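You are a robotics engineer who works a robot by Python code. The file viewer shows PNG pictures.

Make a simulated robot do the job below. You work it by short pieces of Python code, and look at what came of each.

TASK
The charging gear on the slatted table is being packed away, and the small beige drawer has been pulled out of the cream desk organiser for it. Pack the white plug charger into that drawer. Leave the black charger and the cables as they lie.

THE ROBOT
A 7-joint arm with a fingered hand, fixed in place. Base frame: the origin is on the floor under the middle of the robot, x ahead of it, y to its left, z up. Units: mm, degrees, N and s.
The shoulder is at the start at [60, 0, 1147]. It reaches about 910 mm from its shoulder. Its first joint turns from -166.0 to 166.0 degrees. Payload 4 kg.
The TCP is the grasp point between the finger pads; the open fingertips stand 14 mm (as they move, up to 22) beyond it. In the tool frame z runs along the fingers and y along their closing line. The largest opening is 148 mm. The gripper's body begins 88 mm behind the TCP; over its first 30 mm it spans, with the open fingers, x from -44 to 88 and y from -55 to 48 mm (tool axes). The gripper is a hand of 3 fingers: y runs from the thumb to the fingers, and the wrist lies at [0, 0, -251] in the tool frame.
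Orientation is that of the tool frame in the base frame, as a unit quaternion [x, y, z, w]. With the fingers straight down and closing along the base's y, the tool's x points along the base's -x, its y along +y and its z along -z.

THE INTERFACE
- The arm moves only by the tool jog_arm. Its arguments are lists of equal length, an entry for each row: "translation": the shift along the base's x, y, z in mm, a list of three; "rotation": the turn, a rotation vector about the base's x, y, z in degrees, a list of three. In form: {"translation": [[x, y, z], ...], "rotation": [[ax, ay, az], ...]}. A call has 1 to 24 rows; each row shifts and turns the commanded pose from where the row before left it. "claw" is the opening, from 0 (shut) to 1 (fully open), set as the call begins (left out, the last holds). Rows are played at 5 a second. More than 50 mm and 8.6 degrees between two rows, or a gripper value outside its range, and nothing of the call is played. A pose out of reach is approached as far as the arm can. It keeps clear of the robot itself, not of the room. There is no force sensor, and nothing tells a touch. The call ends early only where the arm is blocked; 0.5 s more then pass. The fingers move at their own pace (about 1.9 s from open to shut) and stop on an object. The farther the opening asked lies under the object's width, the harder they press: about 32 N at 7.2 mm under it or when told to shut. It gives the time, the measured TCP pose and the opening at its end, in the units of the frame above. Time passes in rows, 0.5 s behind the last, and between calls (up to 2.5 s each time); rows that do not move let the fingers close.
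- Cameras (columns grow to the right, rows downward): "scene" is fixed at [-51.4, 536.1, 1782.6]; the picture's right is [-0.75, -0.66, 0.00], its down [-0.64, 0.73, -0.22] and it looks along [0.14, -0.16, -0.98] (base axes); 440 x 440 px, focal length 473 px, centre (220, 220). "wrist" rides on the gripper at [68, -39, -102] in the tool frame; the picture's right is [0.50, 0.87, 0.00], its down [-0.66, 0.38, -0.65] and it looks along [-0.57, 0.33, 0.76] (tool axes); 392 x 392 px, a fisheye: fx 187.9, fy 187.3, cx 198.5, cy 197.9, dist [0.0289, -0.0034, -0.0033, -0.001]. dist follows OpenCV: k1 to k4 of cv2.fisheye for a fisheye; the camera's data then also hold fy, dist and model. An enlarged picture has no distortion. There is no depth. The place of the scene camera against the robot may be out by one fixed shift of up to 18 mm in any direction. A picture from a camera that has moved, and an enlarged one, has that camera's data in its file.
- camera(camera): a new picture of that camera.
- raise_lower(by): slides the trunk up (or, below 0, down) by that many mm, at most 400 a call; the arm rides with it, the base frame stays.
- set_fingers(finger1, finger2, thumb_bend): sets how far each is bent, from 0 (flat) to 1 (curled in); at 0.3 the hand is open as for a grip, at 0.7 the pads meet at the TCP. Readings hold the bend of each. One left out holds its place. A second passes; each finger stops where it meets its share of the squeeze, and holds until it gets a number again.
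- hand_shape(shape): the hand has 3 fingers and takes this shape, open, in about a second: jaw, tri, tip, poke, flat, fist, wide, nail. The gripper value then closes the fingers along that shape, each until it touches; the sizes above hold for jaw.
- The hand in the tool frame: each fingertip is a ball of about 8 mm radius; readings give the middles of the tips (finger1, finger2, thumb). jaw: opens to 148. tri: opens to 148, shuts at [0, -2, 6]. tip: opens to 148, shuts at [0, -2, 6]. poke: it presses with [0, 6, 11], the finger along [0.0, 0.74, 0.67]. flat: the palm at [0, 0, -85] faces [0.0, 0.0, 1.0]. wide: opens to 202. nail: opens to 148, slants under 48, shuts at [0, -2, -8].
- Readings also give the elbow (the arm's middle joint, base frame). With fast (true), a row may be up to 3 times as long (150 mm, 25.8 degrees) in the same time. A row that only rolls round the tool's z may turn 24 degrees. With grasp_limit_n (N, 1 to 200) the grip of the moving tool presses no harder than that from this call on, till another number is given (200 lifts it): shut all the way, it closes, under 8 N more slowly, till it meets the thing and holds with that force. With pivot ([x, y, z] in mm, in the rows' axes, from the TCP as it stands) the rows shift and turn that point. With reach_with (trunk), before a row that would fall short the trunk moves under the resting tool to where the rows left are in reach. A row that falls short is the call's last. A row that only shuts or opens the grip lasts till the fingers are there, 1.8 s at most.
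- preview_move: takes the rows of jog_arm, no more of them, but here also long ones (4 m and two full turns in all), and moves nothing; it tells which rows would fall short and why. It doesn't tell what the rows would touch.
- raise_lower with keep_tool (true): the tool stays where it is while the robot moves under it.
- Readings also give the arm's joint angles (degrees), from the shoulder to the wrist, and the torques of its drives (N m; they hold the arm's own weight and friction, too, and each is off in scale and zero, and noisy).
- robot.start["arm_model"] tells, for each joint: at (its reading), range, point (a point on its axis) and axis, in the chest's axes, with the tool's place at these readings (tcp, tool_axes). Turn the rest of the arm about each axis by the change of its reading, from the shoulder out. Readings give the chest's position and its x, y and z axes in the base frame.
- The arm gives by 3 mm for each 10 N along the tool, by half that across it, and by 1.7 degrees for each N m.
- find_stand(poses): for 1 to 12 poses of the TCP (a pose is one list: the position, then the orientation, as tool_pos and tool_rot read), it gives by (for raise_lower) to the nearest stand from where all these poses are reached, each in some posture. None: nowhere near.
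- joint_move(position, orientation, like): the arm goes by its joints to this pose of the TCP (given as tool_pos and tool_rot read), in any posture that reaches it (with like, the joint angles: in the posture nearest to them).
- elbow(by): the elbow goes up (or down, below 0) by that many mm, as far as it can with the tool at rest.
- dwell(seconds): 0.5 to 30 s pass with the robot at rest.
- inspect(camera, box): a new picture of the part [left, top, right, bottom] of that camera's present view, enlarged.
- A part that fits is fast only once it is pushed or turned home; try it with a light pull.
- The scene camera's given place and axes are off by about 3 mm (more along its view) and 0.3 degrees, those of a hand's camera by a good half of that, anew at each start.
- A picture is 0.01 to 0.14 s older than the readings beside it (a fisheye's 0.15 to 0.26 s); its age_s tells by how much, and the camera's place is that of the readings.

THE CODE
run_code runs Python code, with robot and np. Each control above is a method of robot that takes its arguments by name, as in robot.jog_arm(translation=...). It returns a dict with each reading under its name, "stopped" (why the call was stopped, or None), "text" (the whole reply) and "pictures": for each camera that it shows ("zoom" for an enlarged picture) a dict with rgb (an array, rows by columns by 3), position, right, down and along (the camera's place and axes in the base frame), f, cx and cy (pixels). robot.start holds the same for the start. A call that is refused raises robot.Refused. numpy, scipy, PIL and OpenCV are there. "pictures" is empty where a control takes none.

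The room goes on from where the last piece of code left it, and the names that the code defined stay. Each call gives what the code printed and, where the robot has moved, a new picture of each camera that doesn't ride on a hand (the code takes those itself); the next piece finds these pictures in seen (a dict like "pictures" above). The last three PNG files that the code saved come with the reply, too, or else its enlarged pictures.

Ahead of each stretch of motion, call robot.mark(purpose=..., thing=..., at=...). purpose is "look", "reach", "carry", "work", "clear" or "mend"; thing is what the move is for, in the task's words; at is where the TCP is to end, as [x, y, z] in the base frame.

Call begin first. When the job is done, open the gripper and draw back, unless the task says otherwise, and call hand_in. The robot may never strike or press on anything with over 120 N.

Request:
begin()

```text
The code runs in /workdir/runs/start0.
t: 0.0
tool_pos: [-188.4, 348.0, 1171.1]
tool_rot: [-0.001, 1.0, 0.0, 0.001]
finger_gap: 148.0
shape: jaw
bend: [0.3, 0.3, 0.3]
fingertips: [[71.4, 40.5, 5.7], [-71.0, 41.4, 6.1], [0.5, -82.1, 6.1]]
joint angles: [-2.9, -35.3, 94.8, 92.7, 35.3, 85.0, 5.3]
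joint torques: [0.27, 8.65, -4.92, -5.15, 0.03, -0.06, 0.06]
elbow: [-141.4, 25.9, 1421.7]
trunk travel left (down, up): [-582.0, 8.0]
chest position: [-0.1, 1.3, 1145.6]
chest axes: [[1.0, 0.0, 0.0001], [0.0, 1.0, -0.0001], [-0.0001, 0.0001, 1.0]]
at 0 s; pictures: scene
```

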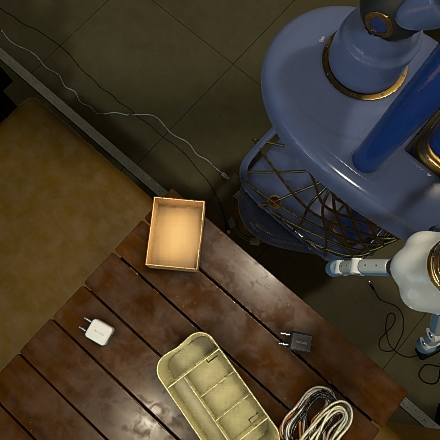

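```python
print({k:(v if k!='pictures' else None) for k,v in robot.start.items() if k not in('text',)})
p=robot.start['pictures']['scene']
print({k:v for k,v in p.items() if k!='rgb'})
from PIL import Image
def save(pic,name,s=1):
    im=Image.fromarray(np.asarray(pic['rgb']).astype('uint8'))
    if s!=1: im=im.resize((int(im.width*s),int(im.height*s)),Image.LANCZOS)
    im.save(name)
save(p,'scene.png',2)
z1=robot.inspect(camera='scene',box=[60,295,134,369])['pictures']['zoom']
z2=robot.inspect(camera='scene',box=[125,183,225,283])['pictures']['zoom']
print({k:v for k,v in z1.items() if k!='rgb'},z1['rgb'].shape)
save(z1,'z1.png',2);save(z2,'z2.png',2)
```

```text
{'stopped': None, 't': 0.0, 'tool_pos': [-188.4, 348.0, 1171.1], 'tool_rot': [-0.001, 1.0, 0.0, 0.001], 'finger_gap': 148.0, 'shape': 'jaw', 'bend': [0.3, 0.3, 0.3], 'fingertips': [[71.4, 40.5, 5.7], [-71.0, 41.4, 6.1], [0.5, -82.1, 6.1]], 'joint angles': [-2.9, -35.3, 94.8, 92.7, 35.3, 85.0, 5.3], 'joint torques': [0.27, 8.65, -4.92, -5.15, 0.03, -0.06, 0.06], 'elbow': [-141.4, 25.9, 1421.7], 'trunk travel left (down, up)': [-582.0, 8.0], 'chest position': [-0.1, 1.3, 1145.6], 'chest axes': [[1.0, 0.0, 0.0001], [0.0, 1.0, -0.0001], [-0.0001, 0.0001, 1.0]], 'pictures': None, 'arm_model': {'at': [-2.94, -35.31, 94.78, 92.71, 35.33, 85.03, 5.27], 'range': [[-164.0, 164.0], [-84.0, 118.0], [-147.0, 147.0], [2.0, 147.0], [-164.0, 164.0], [-115.0, 115.0], [-172.0, 172.0]], 'point': [[60.1, -0.1, -161.7], [60.2, -0.2, 0.2], [1.9, -3.2, 82.6], [-138.5, 26.0, 273.1], [-169.2, 129.3, 293.9], [-189.3, 347.5, 274.8], [-189.4, 347.5, 204.8]], 'axis': [[-0.0001, 0.0001, -1.0], [-0.0514, 0.9987, 0.0001], [-0.5772, -0.0298, 0.8161], [-0.8079, -0.1248, -0.5759], [-0.0916, 0.992, -0.0865], [-0.9958, -0.092, 0.0002], [-0.0002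, 0.0001, -1.0]], 'slides': [False, False, False, False, False, False, False], 'tcp': [-189.4, 347.5, 24.2], 'tool_axes': [[-1.0, 0.0, 0.0002], [0.0, 1.0, 0.0001], [-0.0002, 0.0001, -1.0]]}}
{'position': array([ -51.4,  536.1, 1782.6]), 'right': array([-0.7518, -0.6594,  0.    ]), 'down': array([-0.6439,  0.734 , -0.2158]), 'along': array([ 0.1423, -0.1622, -0.9764]), 'f': 472.8, 'cx': 220.0, 'cy': 220.0, 'age_s': 0.084}
{'position': array([ -51.4,  536.1, 1782.6]), 'right': array([-0.7518, -0.6594,  0.    ]), 'down': array([-0.6439,  0.734 , -0.2158]), 'along': array([ 0.1423, -0.1622, -0.9764]), 'f': 2811.1, 'cx': 951.4, 'cy': -445.9, 'age_s': 0.084} (440, 440, 3)
at 0 s; pictures: scene.png, z1.png, z2.png
```

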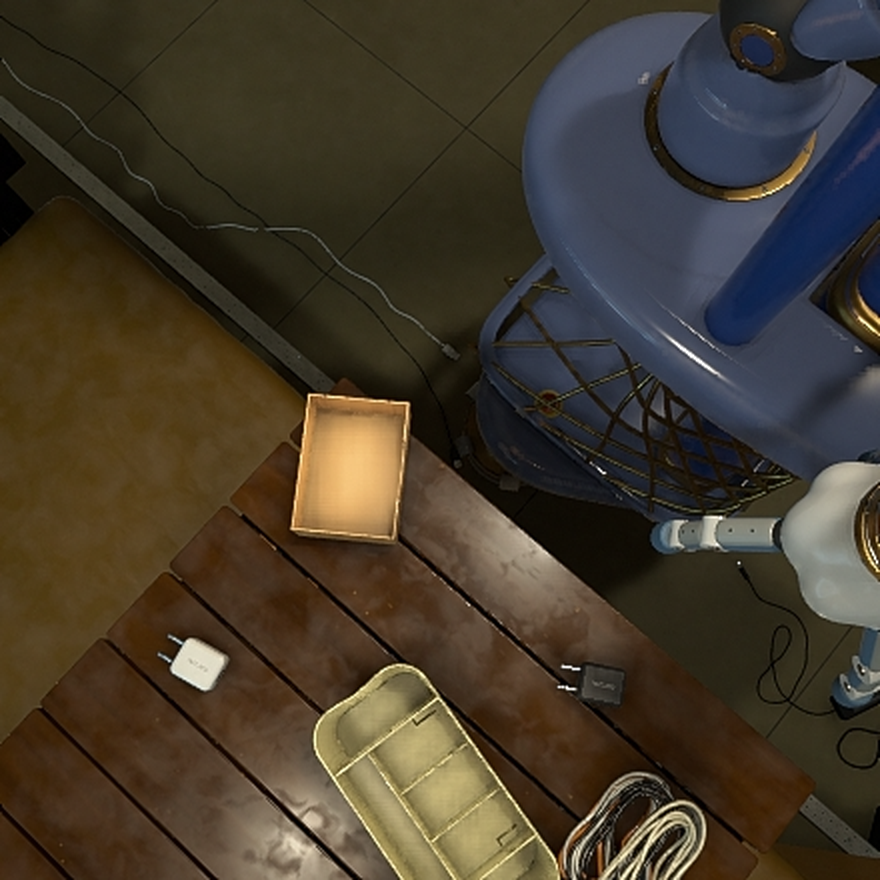

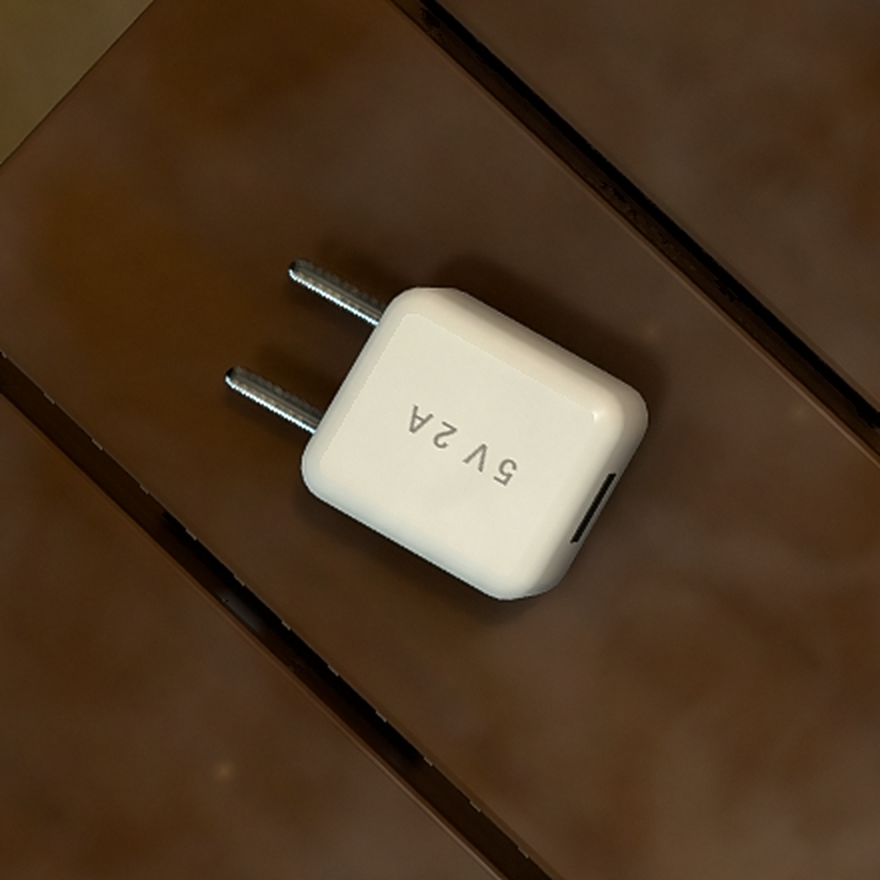

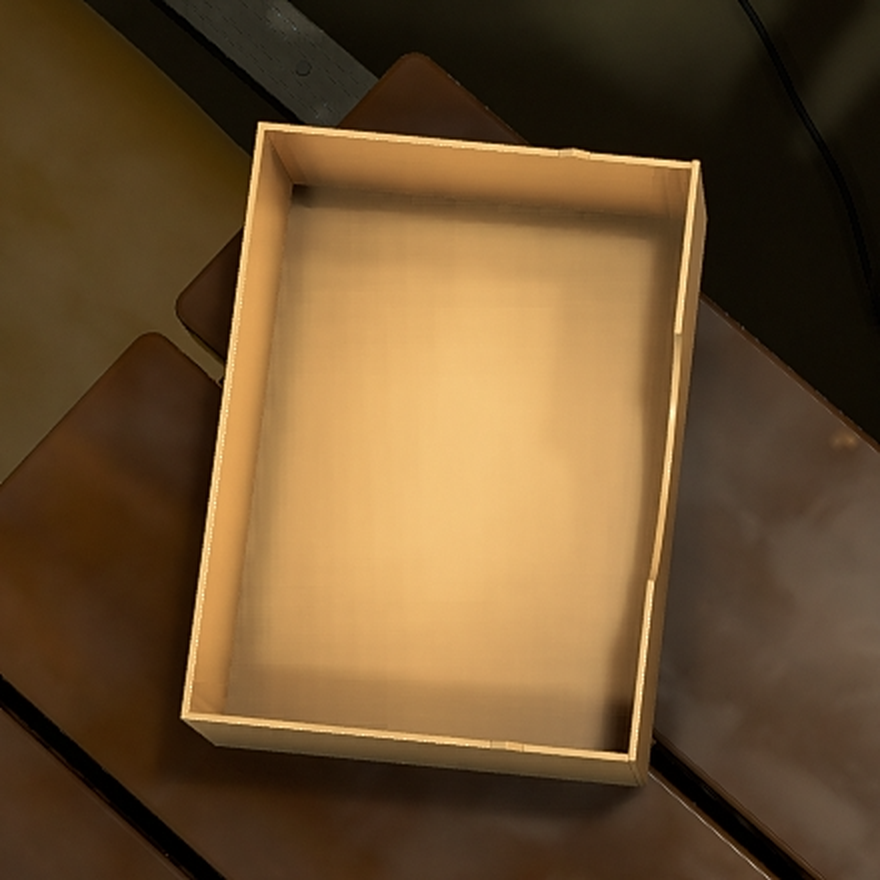

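```python
w0=robot.camera(camera='wrist')['pictures']['wrist']
print({k:v for k,v in w0.items() if k!='rgb'})
save(w0,'w0.png',2.5)
```

```text
{'position': array([-258.1,  308. , 1272.8]), 'right': array([-5.010e-01,  8.654e-01, -4.000e-04]), 'down': array([0.6548, 0.3794, 0.6536]), 'along': array([ 0.5659,  0.3273, -0.7567]), 'f': 187.9, 'cx': 198.5, 'cy': 197.9, 'fy': 187.3, 'dist': array([ 0.0289, -0.0034, -0.0033, -0.001 ]), 'model': 'fisheye', 'age_s': 0.233}
at 0 s; pictures: w0.png
```

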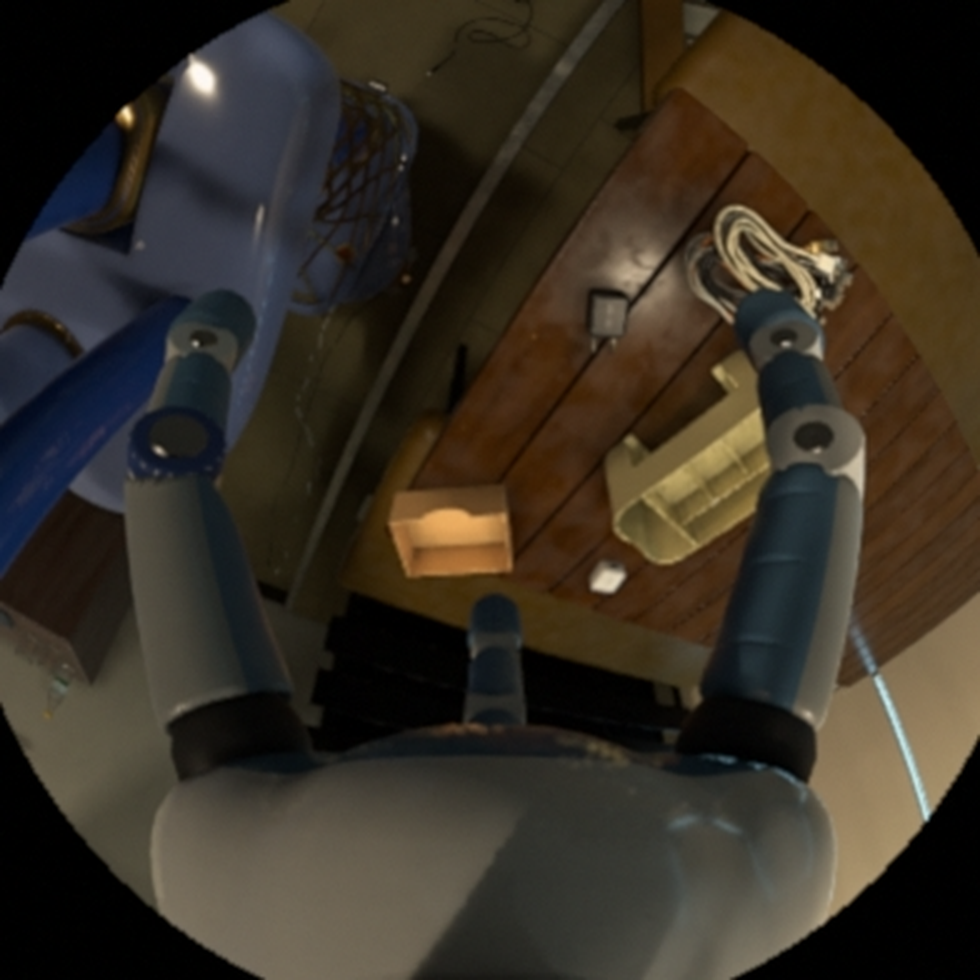

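```python
wz1=robot.inspect(camera='wrist',box=[223,211,263,251])['pictures']['zoom']
wz2=robot.inspect(camera='wrist',box=[146,178,216,248])['pictures']['zoom']
wz3=robot.inspect(camera='wrist',box=[220,104,266,150])['pictures']['zoom']
for z in (wz1,wz2,wz3): print({k:v for k,v in z.items() if k!='rgb'},z['rgb'].shape)
save(wz1,'wz1.png',2);save(wz2,'wz2.png',2);save(wz3,'wz3.png',2)
```

```text
{'position': array([-258.1,  308. , 1272.8]), 'right': array([-5.010e-01,  8.654e-01, -4.000e-04]), 'down': array([0.6548, 0.3794, 0.6536]), 'along': array([ 0.5659,  0.3273, -0.7567]), 'f': 1462.3, 'cx': -167.3, 'cy': -76.1, 'age_s': 0.233} (392, 392, 3)
{'position': array([-258.1,  308. , 1272.8]), 'right': array([-5.010e-01,  8.654e-01, -4.000e-04]), 'down': array([0.6548, 0.3794, 0.6536]), 'along': array([ 0.5659,  0.3273, -0.7567]), 'f': 1006.8, 'cx': 295.3, 'cy': 109.8, 'age_s': 0.233} (392, 392, 3)
{'position': array([-258.1,  308. , 1272.8]), 'right': array([-5.010e-01,  8.654e-01, -4.000e-04]), 'down': array([0.6548, 0.3794, 0.6536]), 'along': array([ 0.5659,  0.3273, -0.7567]), 'f': 1277.1, 'cx': -139.3, 'cy': 726.5, 'age_s': 0.233} (392, 392, 3)
at 0 s; pictures: wz1.png, wz2.png, wz3.png
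```

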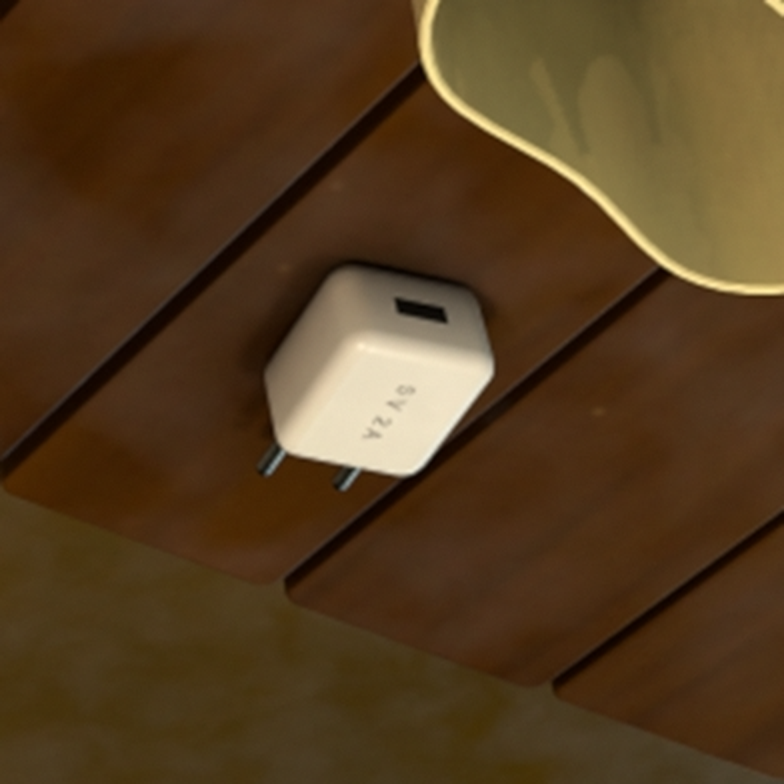

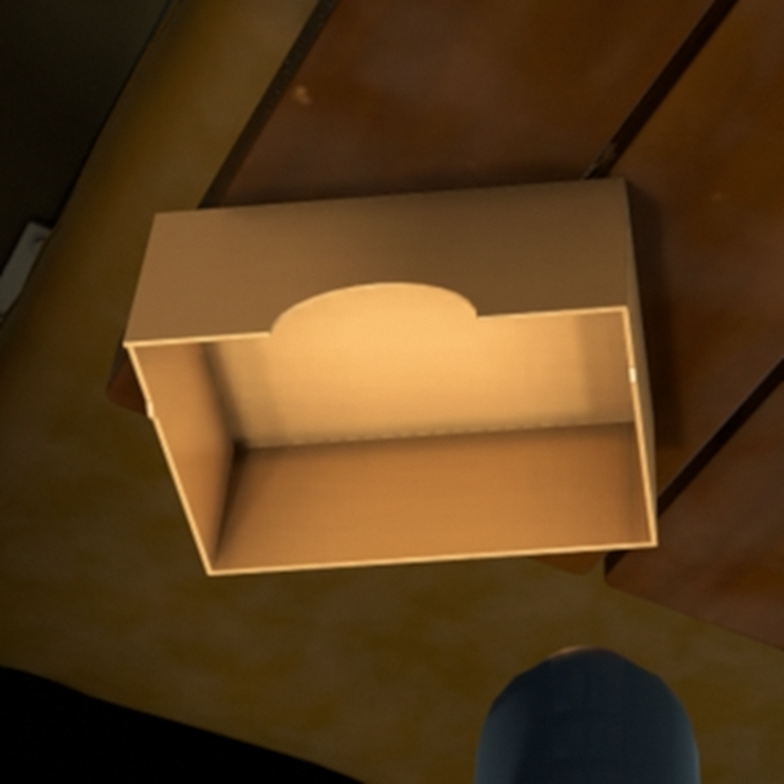

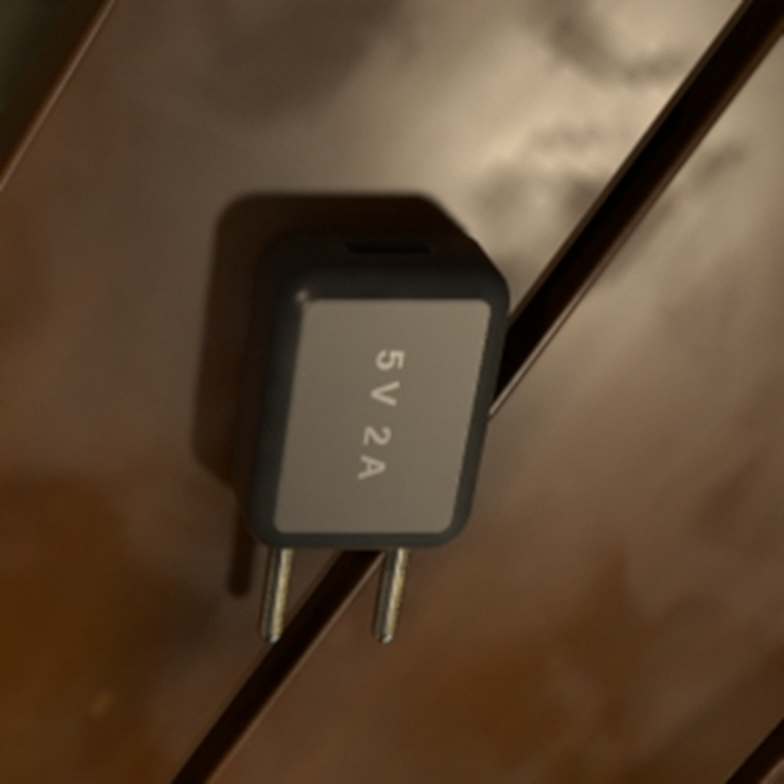

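```python
def ray(p,u,v,s=2):
    u=(u+0.5)/s-0.5; v=(v+0.5)/s-0.5
    d=np.array(p['along'])+np.array(p['right'])*(u-p['cx'])/p['f']+np.array(p['down'])*(v-p['cy'])/p['f']
    return np.array(p['position'],float),d/np.linalg.norm(d)
def tri(*rs):
    A=np.zeros((3,3));b=np.zeros(3)
    for o,d in rs:
        M=np.eye(3)-np.outer(d,d);A+=M;b+=M@o
    x=np.linalg.solve(A,b)
    return x,[ (o+d*((x-o)@d)-x) for o,d in rs]
def onz(r,z):
    o,d=r; return o+d*(z-o[2])/d[2]
np.set_printoptions(precision=1,suppress=True)
C={'A':(z2,260,124,wz2,209,574),'B':(z2,698,161,wz2,125,344),'C':(z2,632,759,wz2,627,307),'D':(z2,183,717,wz2,657,546),
'Cb':(z2,645,784,wz2,625,179),'Bb':(z2,706,215,wz2,157,213),'Afl':(z2,293,184,wz2,235,447),
'p1':(z1,293,268,wz1,265,472),'p2':(z1,229,377,wz1,341,487),'5':(z1,505,472,wz1,406,391),'Atxt':(z1,420,421,wz1,372,434),'usb':(z1,593,508,wz1,421,310),
'spot1':(z1,224,771,wz1,598,411),'spot2':(z1,800,411,wz1,337,186),'spot3':(z1,651,331,wz1,285,267),'spot4':(z2,843,440,wz2,303,95)}
for k,c in C.items():
    x,e=tri(ray(*c[:3]),ray(*c[3:]));print(k,x,e[0]*2)
```

```text
A [202.5 441.1 893.9] [ 2.9 -5.7  1.5]
B [123.6 384.2 896.4] [ 2.9 -6.   1.6]
C [ 46.2 491.2 896.7] [ 3.8 -4.8  0.7]
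D [124.6 547.8 895. ] [ 3.9 -4.9  0.7]
Cb [ 45.8 490.8 845.9] [ 4.1 -5.1  0.7]
Bb [123.9 383.7 843.9] [ 3.3 -6.5  1.7]
Afl [200.9 441.3 844.6] [ 3.2 -6.   1.5]
p1 [150.  699.7 857.4] [ 4.7 -4.6  0.2]
p2 [145.7 718.6 857.3] [ 4.6 -4.4  0.1]
5 [100.1 697.7 869.2] [ 4.4 -3.9  0.1]
Atxt [115.8 701.  869. ] [ 4.4 -4.   0.1]
usb [ 87.7 694.6 856.9] [ 4.5 -3.9  0. ]
spot1 [105.5 765.1 844.3] [ 4.6 -3.7 -0.1]
spot2 [ 74.8 663.5 845.1] [ 4.6 -4.2  0.1]
spot3 [101.8 670.6 844.5] [ 4.8 -4.5  0.2]
spot4 [ 64.9 402.2 844.2] [ 3.2 -5.4  1.2]
at 0 s; pictures: none, as the robot has not moved
```

```python
from scipy.spatial.transform import Rotation as Rot
def proj(p,X,s=2):
    d=np.array(X,float)-p['position']
    u=p['f']*(d@p['right'])/(d@p['along'])+p['cx'];v=p['f']*(d@p['down'])/(d@p['along'])+p['cy']
    return np.array([(u+.5)*s-.5,(v+.5)*s-.5])
st=robot.start
R0=Rot.from_quat(st['tool_rot']);P0=np.array(st['tool_pos'])
tips=[P0+R0.apply(t) for t in st['fingertips']]
z3=robot.inspect(camera='scene',box=[320,225,400,305])['pictures']['zoom']
z4=robot.inspect(camera='scene',box=[366,300,440,374])['pictures']['zoom']
for t in tips: print(t,proj(p,t,1),proj(z3,t),proj(z4,t))
save(z3,'z3.png',2);save(z4,'z4.png',2)
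def pose(yaw,tilt,tdir=86):
    # tool y heading = yaw; fingers lean by tilt towards heading tdir
    R=Rot.from_euler('z',yaw-90,degrees=True)*Rot.from_quat([0,1,0,0])
    a=np.radians(tdir); ax=np.array([np.sin(a),-np.cos(a),0])
    return Rot.from_rotvec(ax*np.radians(tilt))*R
for tilt in (0,6,8,9,10,12,14):
    R=pose(13,tilt)
    r=robot.find_stand(poses=[[112,700,870]+list(R.as_quat())])
    print(tilt,R.apply([0,0,1]).round(2).tolist(),r['text'])
```

```text
[-259.9  388.4 1165.3] [421.3 345.9] [1114.2 1330.5] [657.4 546.4]
[-117.5  389.5 1165.1] [332.1 272.3] [133.2 520.3] [-403.  -329.6]
[-188.7  265.9 1165. ] [432.1 237.6] [1233.5  139.3] [ 786.4 -741.4]
0 [0.0, 0.0, -1.0] by: None
6 [0.01, 0.1, -0.99] by: None
8 [0.01, 0.14, -0.99] by: None
9 [0.01, 0.16, -0.99] by: None
10 [0.01, 0.17, -0.98] by: None
12 [0.01, 0.21, -0.98] by: None
14 [0.02, 0.24, -0.97] by: None
at 0 s; pictures: scene, z3.png, z4.png
```

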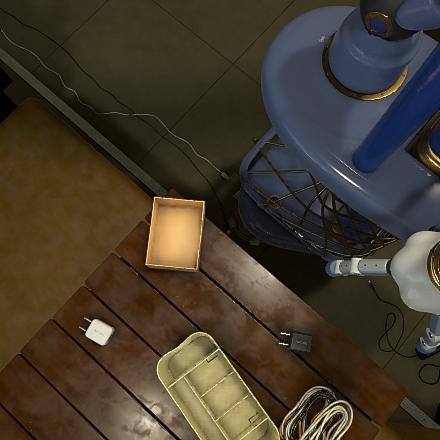

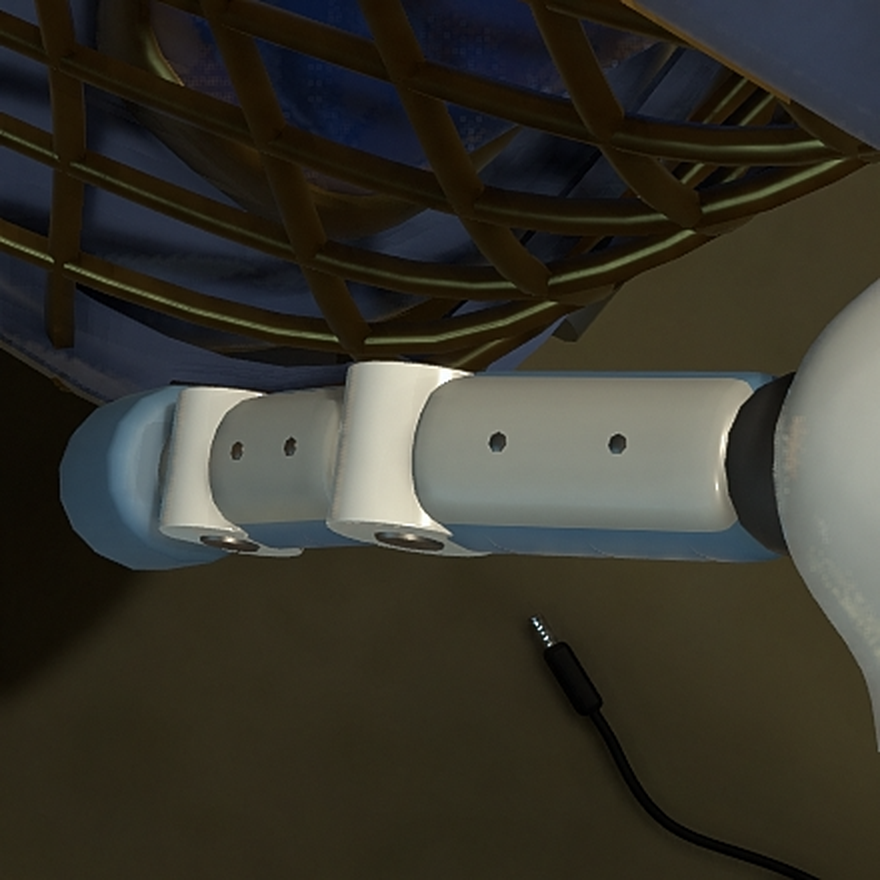

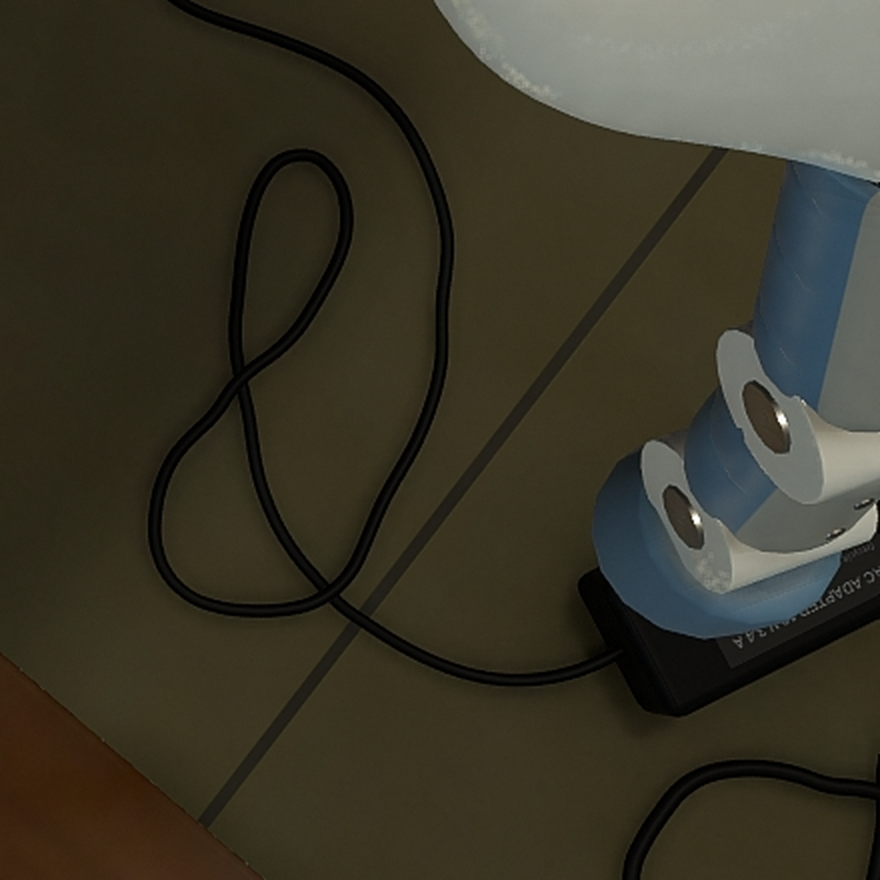

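```python
for tilt in (15,16,18,20,22,25,30):
    R=pose(13,tilt)
    r=robot.find_stand(poses=[[112,700,870]+list(R.as_quat())])
    print(tilt,R.apply([0,0,1]).round(2).tolist(),r['text'])
for tilt in (0,8,10,12,14,16,18,20):
    R=pose(13,tilt)
    r=robot.preview_move(translation=[(np.array([112,700,870])-P0).tolist()],rotation=[np.degrees((R*R0.inv()).as_rotvec()).tolist()])
    print(tilt,r['text'])
```

```text
15 [0.02, 0.26, -0.97] by: None
16 [0.02, 0.27, -0.96] by: None
18 [0.02, 0.31, -0.95] by: 0.0
20 [0.02, 0.34, -0.94] by: 0.0
22 [0.03, 0.37, -0.93] by: 0.0
25 [0.03, 0.42, -0.91] by: 0.0
30 [0.03, 0.5, -0.87] by: 0.0
0 would fall short: row 1 (row 1: the arm would meet the robot's body; short by 463.0 mm and 64.0 degrees; no clear posture reaches the last pose from here; it does with the tool turned by [29.0, 7.0, 0.0] degrees about the base axes; with reach_with the robot looks for a place from which the rows are in reach)
fingertips at the last pose, as now bent (base frame): [[135.0, 778.0, 864.0], [167.0, 640.0, 864.0], [31.0, 681.0, 864.0]]
8 would fall short: row 1 (row 1: the arm would meet the robot's body; short by 452.0 mm and 63.0 degrees; the last pose is in reach with the trunk moved by -50.0 mm; with reach_with the robot looks for a place from which the rows are in reach)
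fingertips at the last pose, as now bent (base frame): [[135.0, 778.0, 875.0], [167.0, 641.0, 856.0], [31.0, 682.0, 861.0]]
10 would fall short: row 1 (row 1: the arm would meet the robot's body; short by 447.0 mm and 62.0 degrees; another posture of the arm reaches the last pose; with reach_with the robot looks for a place from which the rows are in reach)
fingertips at the last pose, as now bent (base frame): [[135.0, 778.0, 878.0], [167.0, 642.0, 854.0], [31.0, 683.0, 860.0]]
12 would fall short: row 1 (row 1: the arm would meet the robot's body; short by 443.0 mm and 62.0 degrees; another posture of the arm reaches the last pose; with reach_with the robot looks for a place from which the rows are in reach)
fingertips at the last pose, as now bent (base frame): [[135.0, 777.0, 881.0], [167.0, 642.0, 852.0], [31.0, 683.0, 859.0]]
14 would fall short: row 1 (row 1: the arm would meet the robot's body; short by 440.0 mm and 62.0 degrees; another posture of the arm reaches the last pose; with reach_with the robot looks for a place from which the rows are in reach)
fingertips at the last pose, as now bent (base frame): [[135.0, 777.0, 884.0], [167.0, 643.0, 851.0], [31.0, 684.0, 858.0]]
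16 would fall short: row 1 (row 1: the arm would meet the robot's body; short by 438.0 mm and 62.0 degrees; another posture of the arm reaches the last pose; with reach_with the robot looks for a place from which the rows are in reach)
fingertips at the last pose, as now bent (base frame): [[135.0, 777.0, 886.0], [167.0, 643.0, 849.0], [31.0, 684.0, 858.0]]
18 would fall short: row 1 (row 1: the arm would meet the robot's body; short by 437.0 mm and 62.0 degrees; another posture of the arm reaches the last pose; with reach_with the robot looks for a place from which the rows are in reach)
fingertips at the last pose, as now bent (base frame): [[135.0, 776.0, 889.0], [167.0, 644.0, 847.0], [31.0, 684.0, 857.0]]
20 would fall short: row 1 (row 1: the arm would meet the robot's body; short by 435.0 mm and 62.0 degrees; another posture of the arm reaches the last pose; with reach_with the robot looks for a place from which the rows are in reach)
fingertips at the last pose, as now bent (base frame): [[135.0, 775.0, 892.0], [167.0, 645.0, 845.0], [31.0, 685.0, 856.0]]
at 0 s; pictures: scene
```

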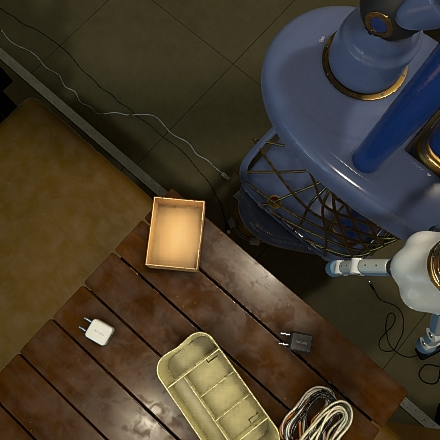

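```python
am=st['arm_model'];chest=np.array(st['chest position'])
def fk(q,chest=chest):
    pts=[];Rr=Rot.identity();t=np.zeros(3)
    for i in range(7):
        pt=np.array(am['point'][i]);ax=np.array(am['axis'][i]);ax/=np.linalg.norm(ax)
        pts.append(Rr.apply(pt)+t+chest)
        r=Rot.from_rotvec(ax*np.radians(q[i]-am['at'][i]))
        t=t+Rr.apply(pt-r.apply(pt));Rr=Rr*r
    return Rr.apply(am['tcp'])+t+chest,Rr*Rot.from_matrix(np.array(am['tool_axes']).T),pts
P,R,pts=fk(am['at']);print(P,R.as_quat())
for x in pts: print(x,proj(p,x,1))
def prev(poses,P=None,R=None):
    P=P0 if P is None else P;R=R0 if R is None else R
    T=[];W=[]
    for Pn,Rn in poses:
        T.append((np.array(Pn)-P).tolist());W.append(np.degrees((Rn*R.inv()).as_rotvec()).tolist());P=np.array(Pn,float);R=Rn
    return robot.preview_move(translation=T,rotation=W)
r=prev([([-150,450,1150],R0)]);print(r)
for tgt in ([-100,500,1100],[0,550,1100],[50,600,1050],[100,600,1000]):
  for yaw in (90,50,13):
    print(tgt,yaw,prev([(tgt,pose(yaw,10))])['text'].split('\n')[0])
```

```text
[-189.5  348.8 1169.8] [-0.  1.  0. -0.]
[ 60.    1.2 983.9] [364.1  63.6]
[  60.1    1.1 1145.8] [395.5   6.5]
[   1.8   -1.9 1228.2] [453.9 -10. ]
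[-138.6   27.3 1418.7] [665.7 -45.4]
[-169.3  130.6 1439.5] [658.4  38.2]
[-189.4  348.8 1420.4] [514.9 258.3]
[-189.5  348.8 1350.4] [468.4 268.9]
{'stopped': None, 'text': "would fall short: row 1 (row 1: the arm would meet the robot's body; short by 43.0 mm and 0.0 degrees; another posture of the arm reaches the last pose; with reach_with the robot looks for a place from which the rows are in reach)\nfingertips at the last pose, as now bent (base frame): [[-222.0, 491.0, 1144.0], [-80.0, 491.0, 1144.0], [-151.0, 368.0, 1144.0]]", 'would fall short': "row 1 (row 1: the arm would meet the robot's body; short by 43.0 mm and 0.0 degrees; another posture of the arm reaches the last pose; with reach_with the robot looks for a place from which the rows are in reach)", 'fingertips at the last pose, as now bent (base frame)': [[-222.0, 491.0, 1144.0], [-80.0, 491.0, 1144.0], [-151.0, 368.0, 1144.0]], 'pictures': {}}
[-100, 500, 1100] 90 would fall short: row 1 (row 1: the arm would meet the robot's body; short by 82.0 mm and 4.0 degrees; another posture of the arm reaches the last pose; with reach_with the robot looks for a place from which the rows are in reach)
[-100, 500, 1100] 50 would fall short: row 1 (row 1: the arm would meet the robot's body; short by 86.0 mm and 19.0 degrees; another posture of the arm reaches the last pose; with reach_with the robot looks for a place from which the rows are in reach)
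[-100, 500, 1100] 13 would fall short: row 1 (row 1: the arm would meet the robot's body; short by 83.0 mm and 34.0 degrees; another posture of the arm reaches the last pose; with reach_with the robot looks for a place from which the rows are in reach)
[0, 550, 1100] 90 would fall short: row 1 (row 1: the arm would meet the robot's body; short by 177.0 mm and 6.0 degrees; another posture of the arm reaches the last pose; with reach_with the robot looks for a place from which the rows are in reach)
[0, 550, 1100] 50 would fall short: row 1 (row 1: the arm would meet the robot's body; short by 177.0 mm and 26.0 degrees; another posture of the arm reaches the last pose; with reach_with the robot looks for a place from which the rows are in reach)
[0, 550, 1100] 13 would fall short: row 1 (row 1: the arm would meet the robot's body; short by 169.0 mm and 46.0 degrees; another posture of the arm reaches the last pose; with reach_with the robot looks for a place from which the rows are in reach)
[50, 600, 1050] 90 would fall short: row 1 (row 1: the arm would meet the robot's body; short by 258.0 mm and 7.0 degrees; another posture of the arm reaches the last pose; with reach_with the robot looks for a place from which the rows are in reach)
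[50, 600, 1050] 50 would fall short: row 1 (row 1: the arm would meet the robot's body; short by 261.0 mm and 29.0 degrees; another posture of the arm reaches the last pose; with reach_with the robot looks for a place from which the rows are in reach)
[50, 600, 1050] 13 would fall short: row 1 (row 1: the arm would meet the robot's body; short by 267.0 mm and 56.0 degrees; another posture of the arm reaches the last pose; with reach_with the robot looks for a place from which the rows are in reach)
[100, 600, 1000] 90 would fall short: row 1 (row 1: the arm would meet the robot's body; short by 303.0 mm and 8.0 degrees; another posture of the arm reaches the last pose; with reach_with the robot looks for a place from which the rows are in reach)
[100, 600, 1000] 50 would fall short: row 1 (row 1: the arm would meet the robot's body; short by 300.0 mm and 30.0 degrees; another posture of the arm reaches the last pose; with reach_with the robot looks for a place from which the rows are in reach)
[100, 600, 1000] 13 would fall short: row 1 (row 1: the arm would meet the robot's body; short by 299.0 mm and 55.0 degrees; another posture of the arm reaches the last pose; with reach_with the robot looks for a place from which the rows are in reach)
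at 0 s; pictures: scene
```

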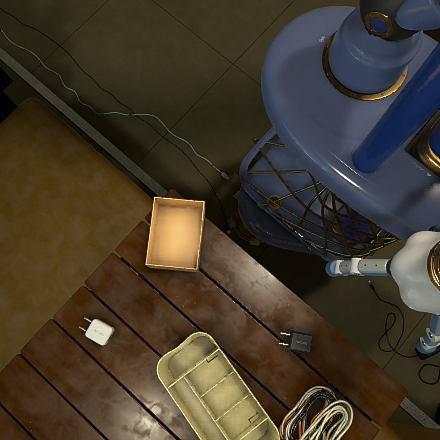

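```python
from scipy.spatial.transform import Slerp
Ph=np.array([108,670,960.]);Rh=pose(13,12)
sl=Slerp([0,1],Rot.concatenate([R0,Rh]))
def bez(c,t):
    c=[np.array(x,float) for x in c]
    while len(c)>1: c=[a*(1-t)+b*t for a,b in zip(c[:-1],c[1:])]
    return c[0]
for c in ([0,350,1171],[100,350,1171],[100,450,1171],[200,350,1171],[100,350,1250],[100,450,1300],[200,300,1250],[-50,500,1300],[100,300,1100]):
    ts=np.linspace(0,1,17)[1:]
    r=prev([(bez([P0,c,Ph],t),sl(t)) for t in ts])
    print(c,r['text'].split('\n')[0][:260])
for tg in ([0,348,1171],[100,348,1171],[100,400,1171],[100,450,1200],[100,450,1250]):
    print(tg,prev([(tg,R0)])['text'].split('\n')[0][:200])
```

```text
[0, 350, 1171] would fall short: row 5, 6, 7, 8, 9, 10, 11, 12, 13, 14, 15, 16 (row 5: the arm would meet the robot's body; short by 10.0 mm and 2.0 degrees; another posture of the arm reaches the last pose; with reach_with the robot looks for a place from which the rows are
[100, 350, 1171] would fall short: row 4, 5, 6, 7, 8, 9, 10, 11, 12, 13, 14, 15, 16 (row 4: the arm would meet the robot's body; short by 25.0 mm and 4.0 degrees; another posture of the arm reaches the last pose; with reach_with the robot looks for a place from which the rows 
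[100, 450, 1171] would fall short: row 4, 5, 6, 7, 8, 9, 10, 11, 12, 13, 14, 15, 16 (row 4: the arm would meet the robot's body; short by 25.0 mm and 4.0 degrees; another posture of the arm reaches the last pose; with reach_with the robot looks for a place from which the rows 
[200, 350, 1171] would fall short: row 2, 3, 4, 5, 6, 7, 8, 9, 10, 11, 12, 13, 14, 15, 16 (row 2: the arm would meet the robot's body; short by 9.0 mm and 1.0 degrees; another posture of the arm reaches the last pose; with reach_with the robot looks for a place from which the 
[100, 350, 1250] would fall short: row 3, 4, 5, 6, 7, 8, 9, 10, 11, 12, 13, 14, 15, 16 (row 3: the arm would meet the robot's body; short by 22.0 mm and 3.0 degrees; another posture of the arm reaches the last pose; with reach_with the robot looks for a place from which the ro
[100, 450, 1300] would fall short: row 3, 4, 5, 6, 7, 8, 9, 10, 11, 12, 13, 14, 15, 16 (row 3: the arm would meet the robot's body; short by 12.0 mm and 2.0 degrees; another posture of the arm reaches the last pose; with reach_with the robot looks for a place from which the ro
[200, 300, 1250] would fall short: row 2, 3, 4, 5, 6, 7, 8, 9, 10, 11, 12, 13, 14, 15, 16 (row 2: the arm would meet the robot's body; short by 11.0 mm and 1.0 degrees; another posture of the arm reaches the last pose; with reach_with the robot looks for a place from which the
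[-50, 500, 1300] would fall short: row 4, 5, 6, 7, 8, 9, 10, 11, 12, 13, 14, 15, 16 (row 4: the arm would meet the robot's body; short by 3.0 mm and 1.0 degrees; another posture of the arm reaches the last pose; with reach_with the robot looks for a place from which the rows a
[100, 300, 1100] would fall short: row 4, 5, 6, 7, 8, 9, 10, 11, 12, 13, 14, 15, 16 (row 4: the arm would meet the robot's body; short by 29.0 mm and 5.0 degrees; another posture of the arm reaches the last pose; with reach_with the robot looks for a place from which the rows 
[0, 348, 1171] would fall short: row 1 (row 1: the arm would meet the robot's body; short by 115.0 mm and 0.0 degrees; another posture of the arm reaches the last pose; with reach_with the robot looks for a place fr
[100, 348, 1171] would fall short: row 1 (row 1: the arm would meet the robot's body; short by 215.0 mm and 0.0 degrees; another posture of the arm reaches the last pose; with reach_with the robot looks for a place fr
[100, 400, 1171] would fall short: row 1 (row 1: the arm would meet the robot's body; short by 208.0 mm and 0.0 degrees; another posture of the arm reaches the last pose; with reach_with the robot looks for a place fr
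[100, 450, 1200] would fall short: row 1 (row 1: the arm would meet the robot's body; short by 210.0 mm and 0.0 degrees; another posture of the arm reaches the last pose; with reach_with the robot looks for a place fr
[100, 450, 1250] would fall short: row 1 (row 1: the arm would meet the robot's body; short by 237.0 mm and 0.0 degrees; another posture of the arm reaches the last pose; with reach_with the robot looks for a place fr
at 0 s; pictures: scene
```

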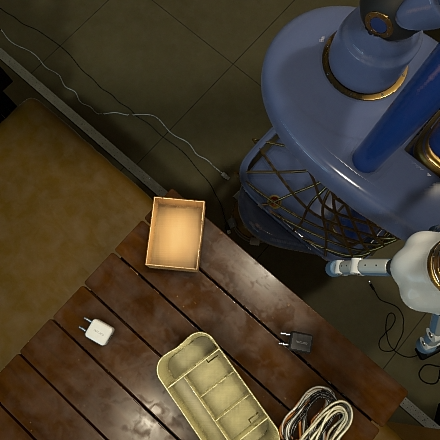

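```python
z5=robot.inspect(camera='scene',box=[240,0,440,200])['pictures']['zoom']
wz5=robot.inspect(camera='wrist',box=[2,110,112,220])['pictures']['zoom']
wz6=robot.inspect(camera='wrist',box=[15,30,135,150])['pictures']['zoom']
save(z5,'z5.png',2);save(wz5,'wz5.png',2);save(wz6,'wz6.png',2)
for z in (wz5,wz6): print({k:v for k,v in z.items() if k!='rgb'},z['rgb'].shape)
```

```text
{'position': array([-258.1,  308. , 1272.8]), 'right': array([-0.5,  0.9, -0. ]), 'down': array([0.7, 0.4, 0.7]), 'along': array([ 0.6,  0.3, -0.8]), 'f': 168.1, 'cx': 360.4, 'cy': 360.4, 'age_s': 0.233} (392, 392, 3)
{'position': array([-258.1,  308. , 1272.8]), 'right': array([-0.5,  0.9, -0. ]), 'down': array([0.7, 0.4, 0.7]), 'along': array([ 0.6,  0.3, -0.8]), 'f': 209.2, 'cx': 448.5, 'cy': 448.5, 'age_s': 0.233} (392, 392, 3)
at 0 s; pictures: z5.png, wz5.png, wz6.png
```

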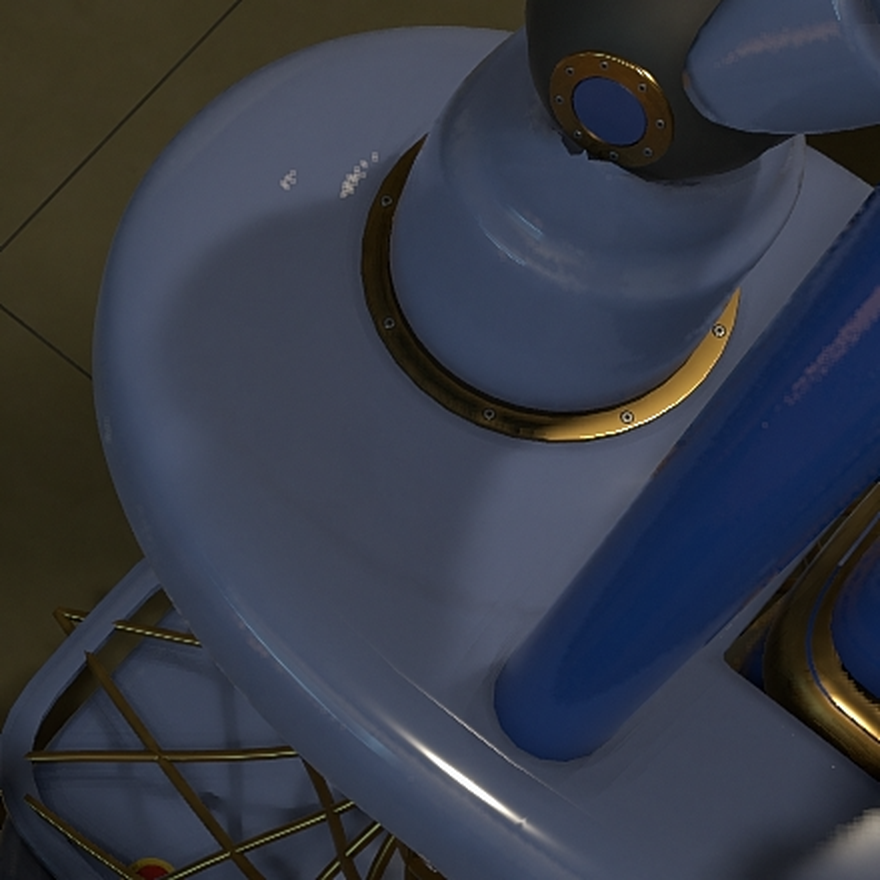

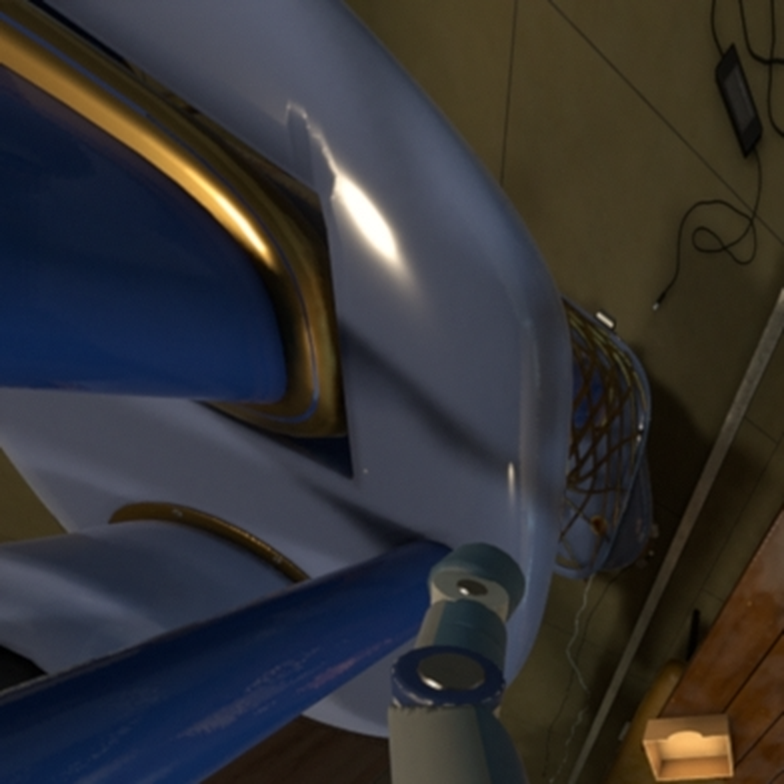

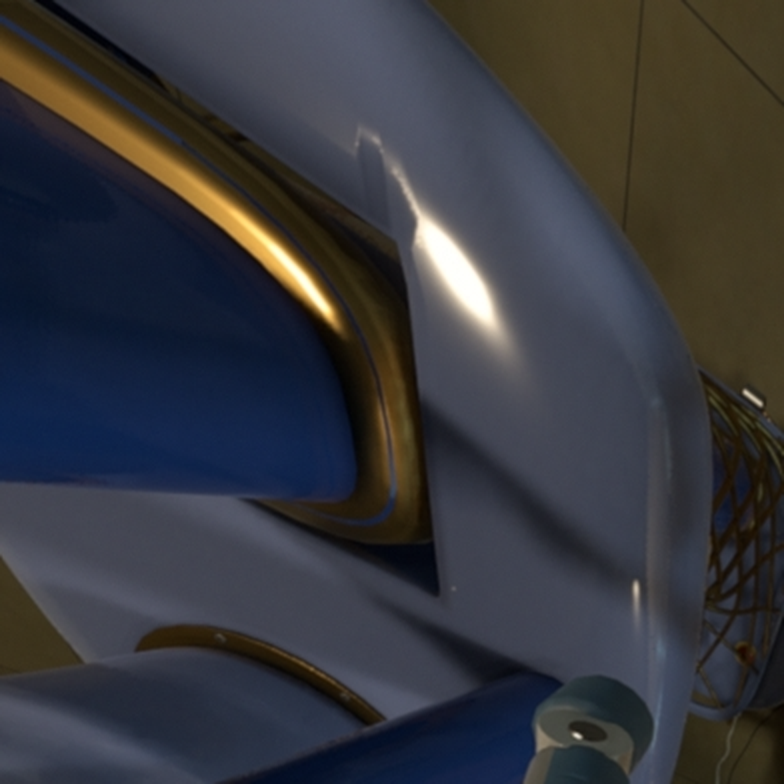

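```python
def sh(r): return r['text'].split('\n')[0][:230]
for z in (1171,1250,1300,1350,1400,1450,1500):
    for y in (250,348):
        print(z,y,sh(prev([([-188,y,z],R0),([100,y,z],R0)])))
# mast axis from its two outlines in the scene picture
for a,b in (((497,690),(600,745)),((700,410),(800,548))):
    print(onz(ray(z5,(a[0]+b[0])/2,(a[1]+b[1])/2),984))
print(tri(ray(z5,548,712),ray(wz5,430,575)))
```

```text
1171 250 would fall short: row 2 (row 2: the arm would meet the robot's body; short by 235.0 mm and 0.0 degrees; another posture of the arm reaches the last pose; with reach_with the robot looks for a place from which the rows are in reach
1171 348 would fall short: row 2 (row 2: the arm would meet the robot's body; short by 215.0 mm and 0.0 degrees; another posture of the arm reaches the last pose; with reach_with the robot looks for a place from which the rows are in reach
1250 250 would fall short: row 2 (row 2: the arm would meet the robot's body; short by 237.0 mm and 0.0 degrees; another posture of the arm reaches the last pose; with reach_with the robot looks for a place from which the rows are in reach
1250 348 would fall short: row 2 (row 2: the arm would meet the robot's body; short by 225.0 mm and 0.0 degrees; another posture of the arm reaches the last pose; with reach_with the robot looks for a place from which the rows are in reach
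1300 250 would fall short: row 2 (row 2: the arm would meet the robot's body; short by 240.0 mm and 0.0 degrees; another posture of the arm reaches the last pose; with reach_with the robot looks for a place from which the rows are in reach
1300 348 would fall short: row 2 (row 2: the arm would meet the robot's body; short by 236.0 mm and 0.0 degrees; another posture of the arm reaches the last pose; with reach_with the robot looks for a place from which the rows are in reach
1350 250 would fall short: row 2 (row 2: the arm would meet the robot's body; short by 270.0 mm and 0.0 degrees; another posture of the arm reaches the last pose; with reach_with the robot looks for a place from which the rows are in reach
1350 348 would fall short: row 1, 2 (row 1: the arm would meet the robot's body; short by 10.0 mm and 0.0 degrees; another posture of the arm reaches the last pose; with reach_with the robot looks for a place from which the rows are in rea
1400 250 would fall short: row 1, 2 (row 1: the arm would meet the robot's body; short by 35.0 mm and 0.0 degrees; another posture of the arm reaches the last pose; with reach_with the robot looks for a place from which the rows are in rea
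1400 348 would fall short: row 1, 2 (row 1: the arm would meet the robot's body; short by 60.0 mm and 0.0 degrees; another posture of the arm reaches the last pose; with reach_with the robot looks for a place from which the rows are in rea
1450 250 would fall short: row 1, 2 (row 1: the arm would meet the robot's body; short by 84.0 mm and 0.0 degrees; no clear posture reaches the last pose from here; it does with the tool turned by [11.0, 11.0, 0.0] degrees about the base a
1450 348 would fall short: row 1, 2 (row 1: the arm would meet the robot's body; short by 111.0 mm and 0.0 degrees; no clear posture reaches the last pose from here; it does with the tool turned by [15.0, 0.0, 0.0] degrees about the base a
1500 250 would fall short: row 1, 2 (row 1: the arm would meet the robot's body; short by 132.0 mm and 0.0 degrees; no clear posture reaches the last pose from here; it does with the tool turned by [21.0, 21.0, 0.0] degrees about the base 
1500 348 would fall short: row 1, 2 (row 1: the arm would meet the robot's body; short by 160.0 mm and 0.0 degrees; no clear posture reaches the last pose from here; it does with the tool turned by [30.0, 0.0, 0.0] degrees about the base a
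[-59.7 156.  984. ]
[-59.   18.1 984. ]
(array([-58.6, 148.3, 981.3]), [array([ 0.5,  3.8, -1.8]), array([-0.5, -3.8,  1.8])])
at 0 s; pictures: scene
```

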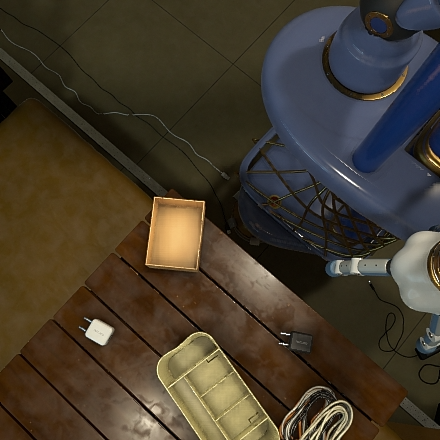

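```python
def Rz_dir(zd,up=[0,0,1]):
    z=np.array(zd,float);z/=np.linalg.norm(z);x=np.array(up,float)-z*(z@up);x/=np.linalg.norm(x);y=np.cross(z,x)
    return Rot.from_matrix(np.array([x,y,z]).T)
for zd in ([0,1,0],[-1,0,0],[-1,1,0]):
  Rq=Rz_dir(zd)
  for z in (1300,1400,1500,1550,1600,1650,1700,1750,1800):
    Pq=np.array([-59,150,z])+Rq.apply([0,0,100])
    print(zd,z,robot.find_stand(poses=[list(Pq)+list(Rq.as_quat())])['text'])
```

```text
[0, 1, 0] 1300 by: None
[0, 1, 0] 1400 by: None
[0, 1, 0] 1500 by: None
[0, 1, 0] 1550 by: None
[0, 1, 0] 1600 by: None
[0, 1, 0] 1650 by: None
[0, 1, 0] 1700 by: None
[0, 1, 0] 1750 by: None
[0, 1, 0] 1800 by: None
[-1, 0, 0] 1300 by: None
[-1, 0, 0] 1400 by: None
[-1, 0, 0] 1500 by: None
[-1, 0, 0] 1550 by: None
[-1, 0, 0] 1600 by: None
[-1, 0, 0] 1650 by: None
[-1, 0, 0] 1700 by: None
[-1, 0, 0] 1750 by: None
[-1, 0, 0] 1800 by: None
[-1, 1, 0] 1300 by: None
[-1, 1, 0] 1400 by: None
[-1, 1, 0] 1500 by: None
[-1, 1, 0] 1550 by: None
[-1, 1, 0] 1600 by: None
[-1, 1, 0] 1650 by: None
[-1, 1, 0] 1700 by: None
[-1, 1, 0] 1750 by: None
[-1, 1, 0] 1800 by: None
at 0 s; pictures: scene
```

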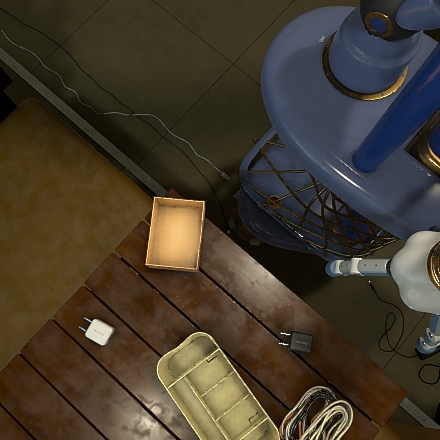

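```python
def ok(P,R):
    t=prev([(P,R)])['text'].split('\n')[0]
    if 'would fall short' not in t or 'none' in t[:30].lower(): return 'DIRECT '+t[:40]
    i=t.find('degrees;');return t[i+9:t.find('; with reach')][:120]
for zd in ([0,1,0],[-1,1,1],[-1,1,2]):
  Rq=Rz_dir(zd)
  for z in (1500,1600,1700,1750,1800,1850,1900):
    Pq=np.array([-59,150,z])+Rq.apply([0,0,100])
    print(zd,z,ok(Pq,Rq))
```

```text
[0, 1, 0] 1500 no clear posture reaches the last pose from here
[0, 1, 0] 1600 no clear posture reaches the last pose from here
[0, 1, 0] 1700 no clear posture reaches the last pose from here
[0, 1, 0] 1750 no clear posture reaches the last pose from here
[0, 1, 0] 1800 no clear posture reaches the last pose from here
[0, 1, 0] 1850 no clear posture reaches the last pose from here
[0, 1, 0] 1900 no clear posture reaches the last pose from here
[-1, 1, 1] 1500 no clear posture reaches the last pose from here
[-1, 1, 1] 1600 no clear posture reaches the last pose from here
[-1, 1, 1] 1700 no clear posture reaches the last pose from here
[-1, 1, 1] 1750 no clear posture reaches the last pose from here
[-1, 1, 1] 1800 no clear posture reaches the last pose from here
[-1, 1, 1] 1850 no clear posture reaches the last pose from here
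[-1, 1, 1] 1900 no clear posture reaches the last pose from here
[-1, 1, 2] 1500 no clear posture reaches the last pose from here
[-1, 1, 2] 1600 no clear posture reaches the last pose from here
[-1, 1, 2] 1700 no clear posture reaches the last pose from here
[-1, 1, 2] 1750 no clear posture reaches the last pose from here
[-1, 1, 2] 1800 no clear posture reaches the last pose from here
[-1, 1, 2] 1850 no clear posture reaches the last pose from here
[-1, 1, 2] 1900 no clear posture reaches the last pose from here
at 0 s; pictures: scene
```

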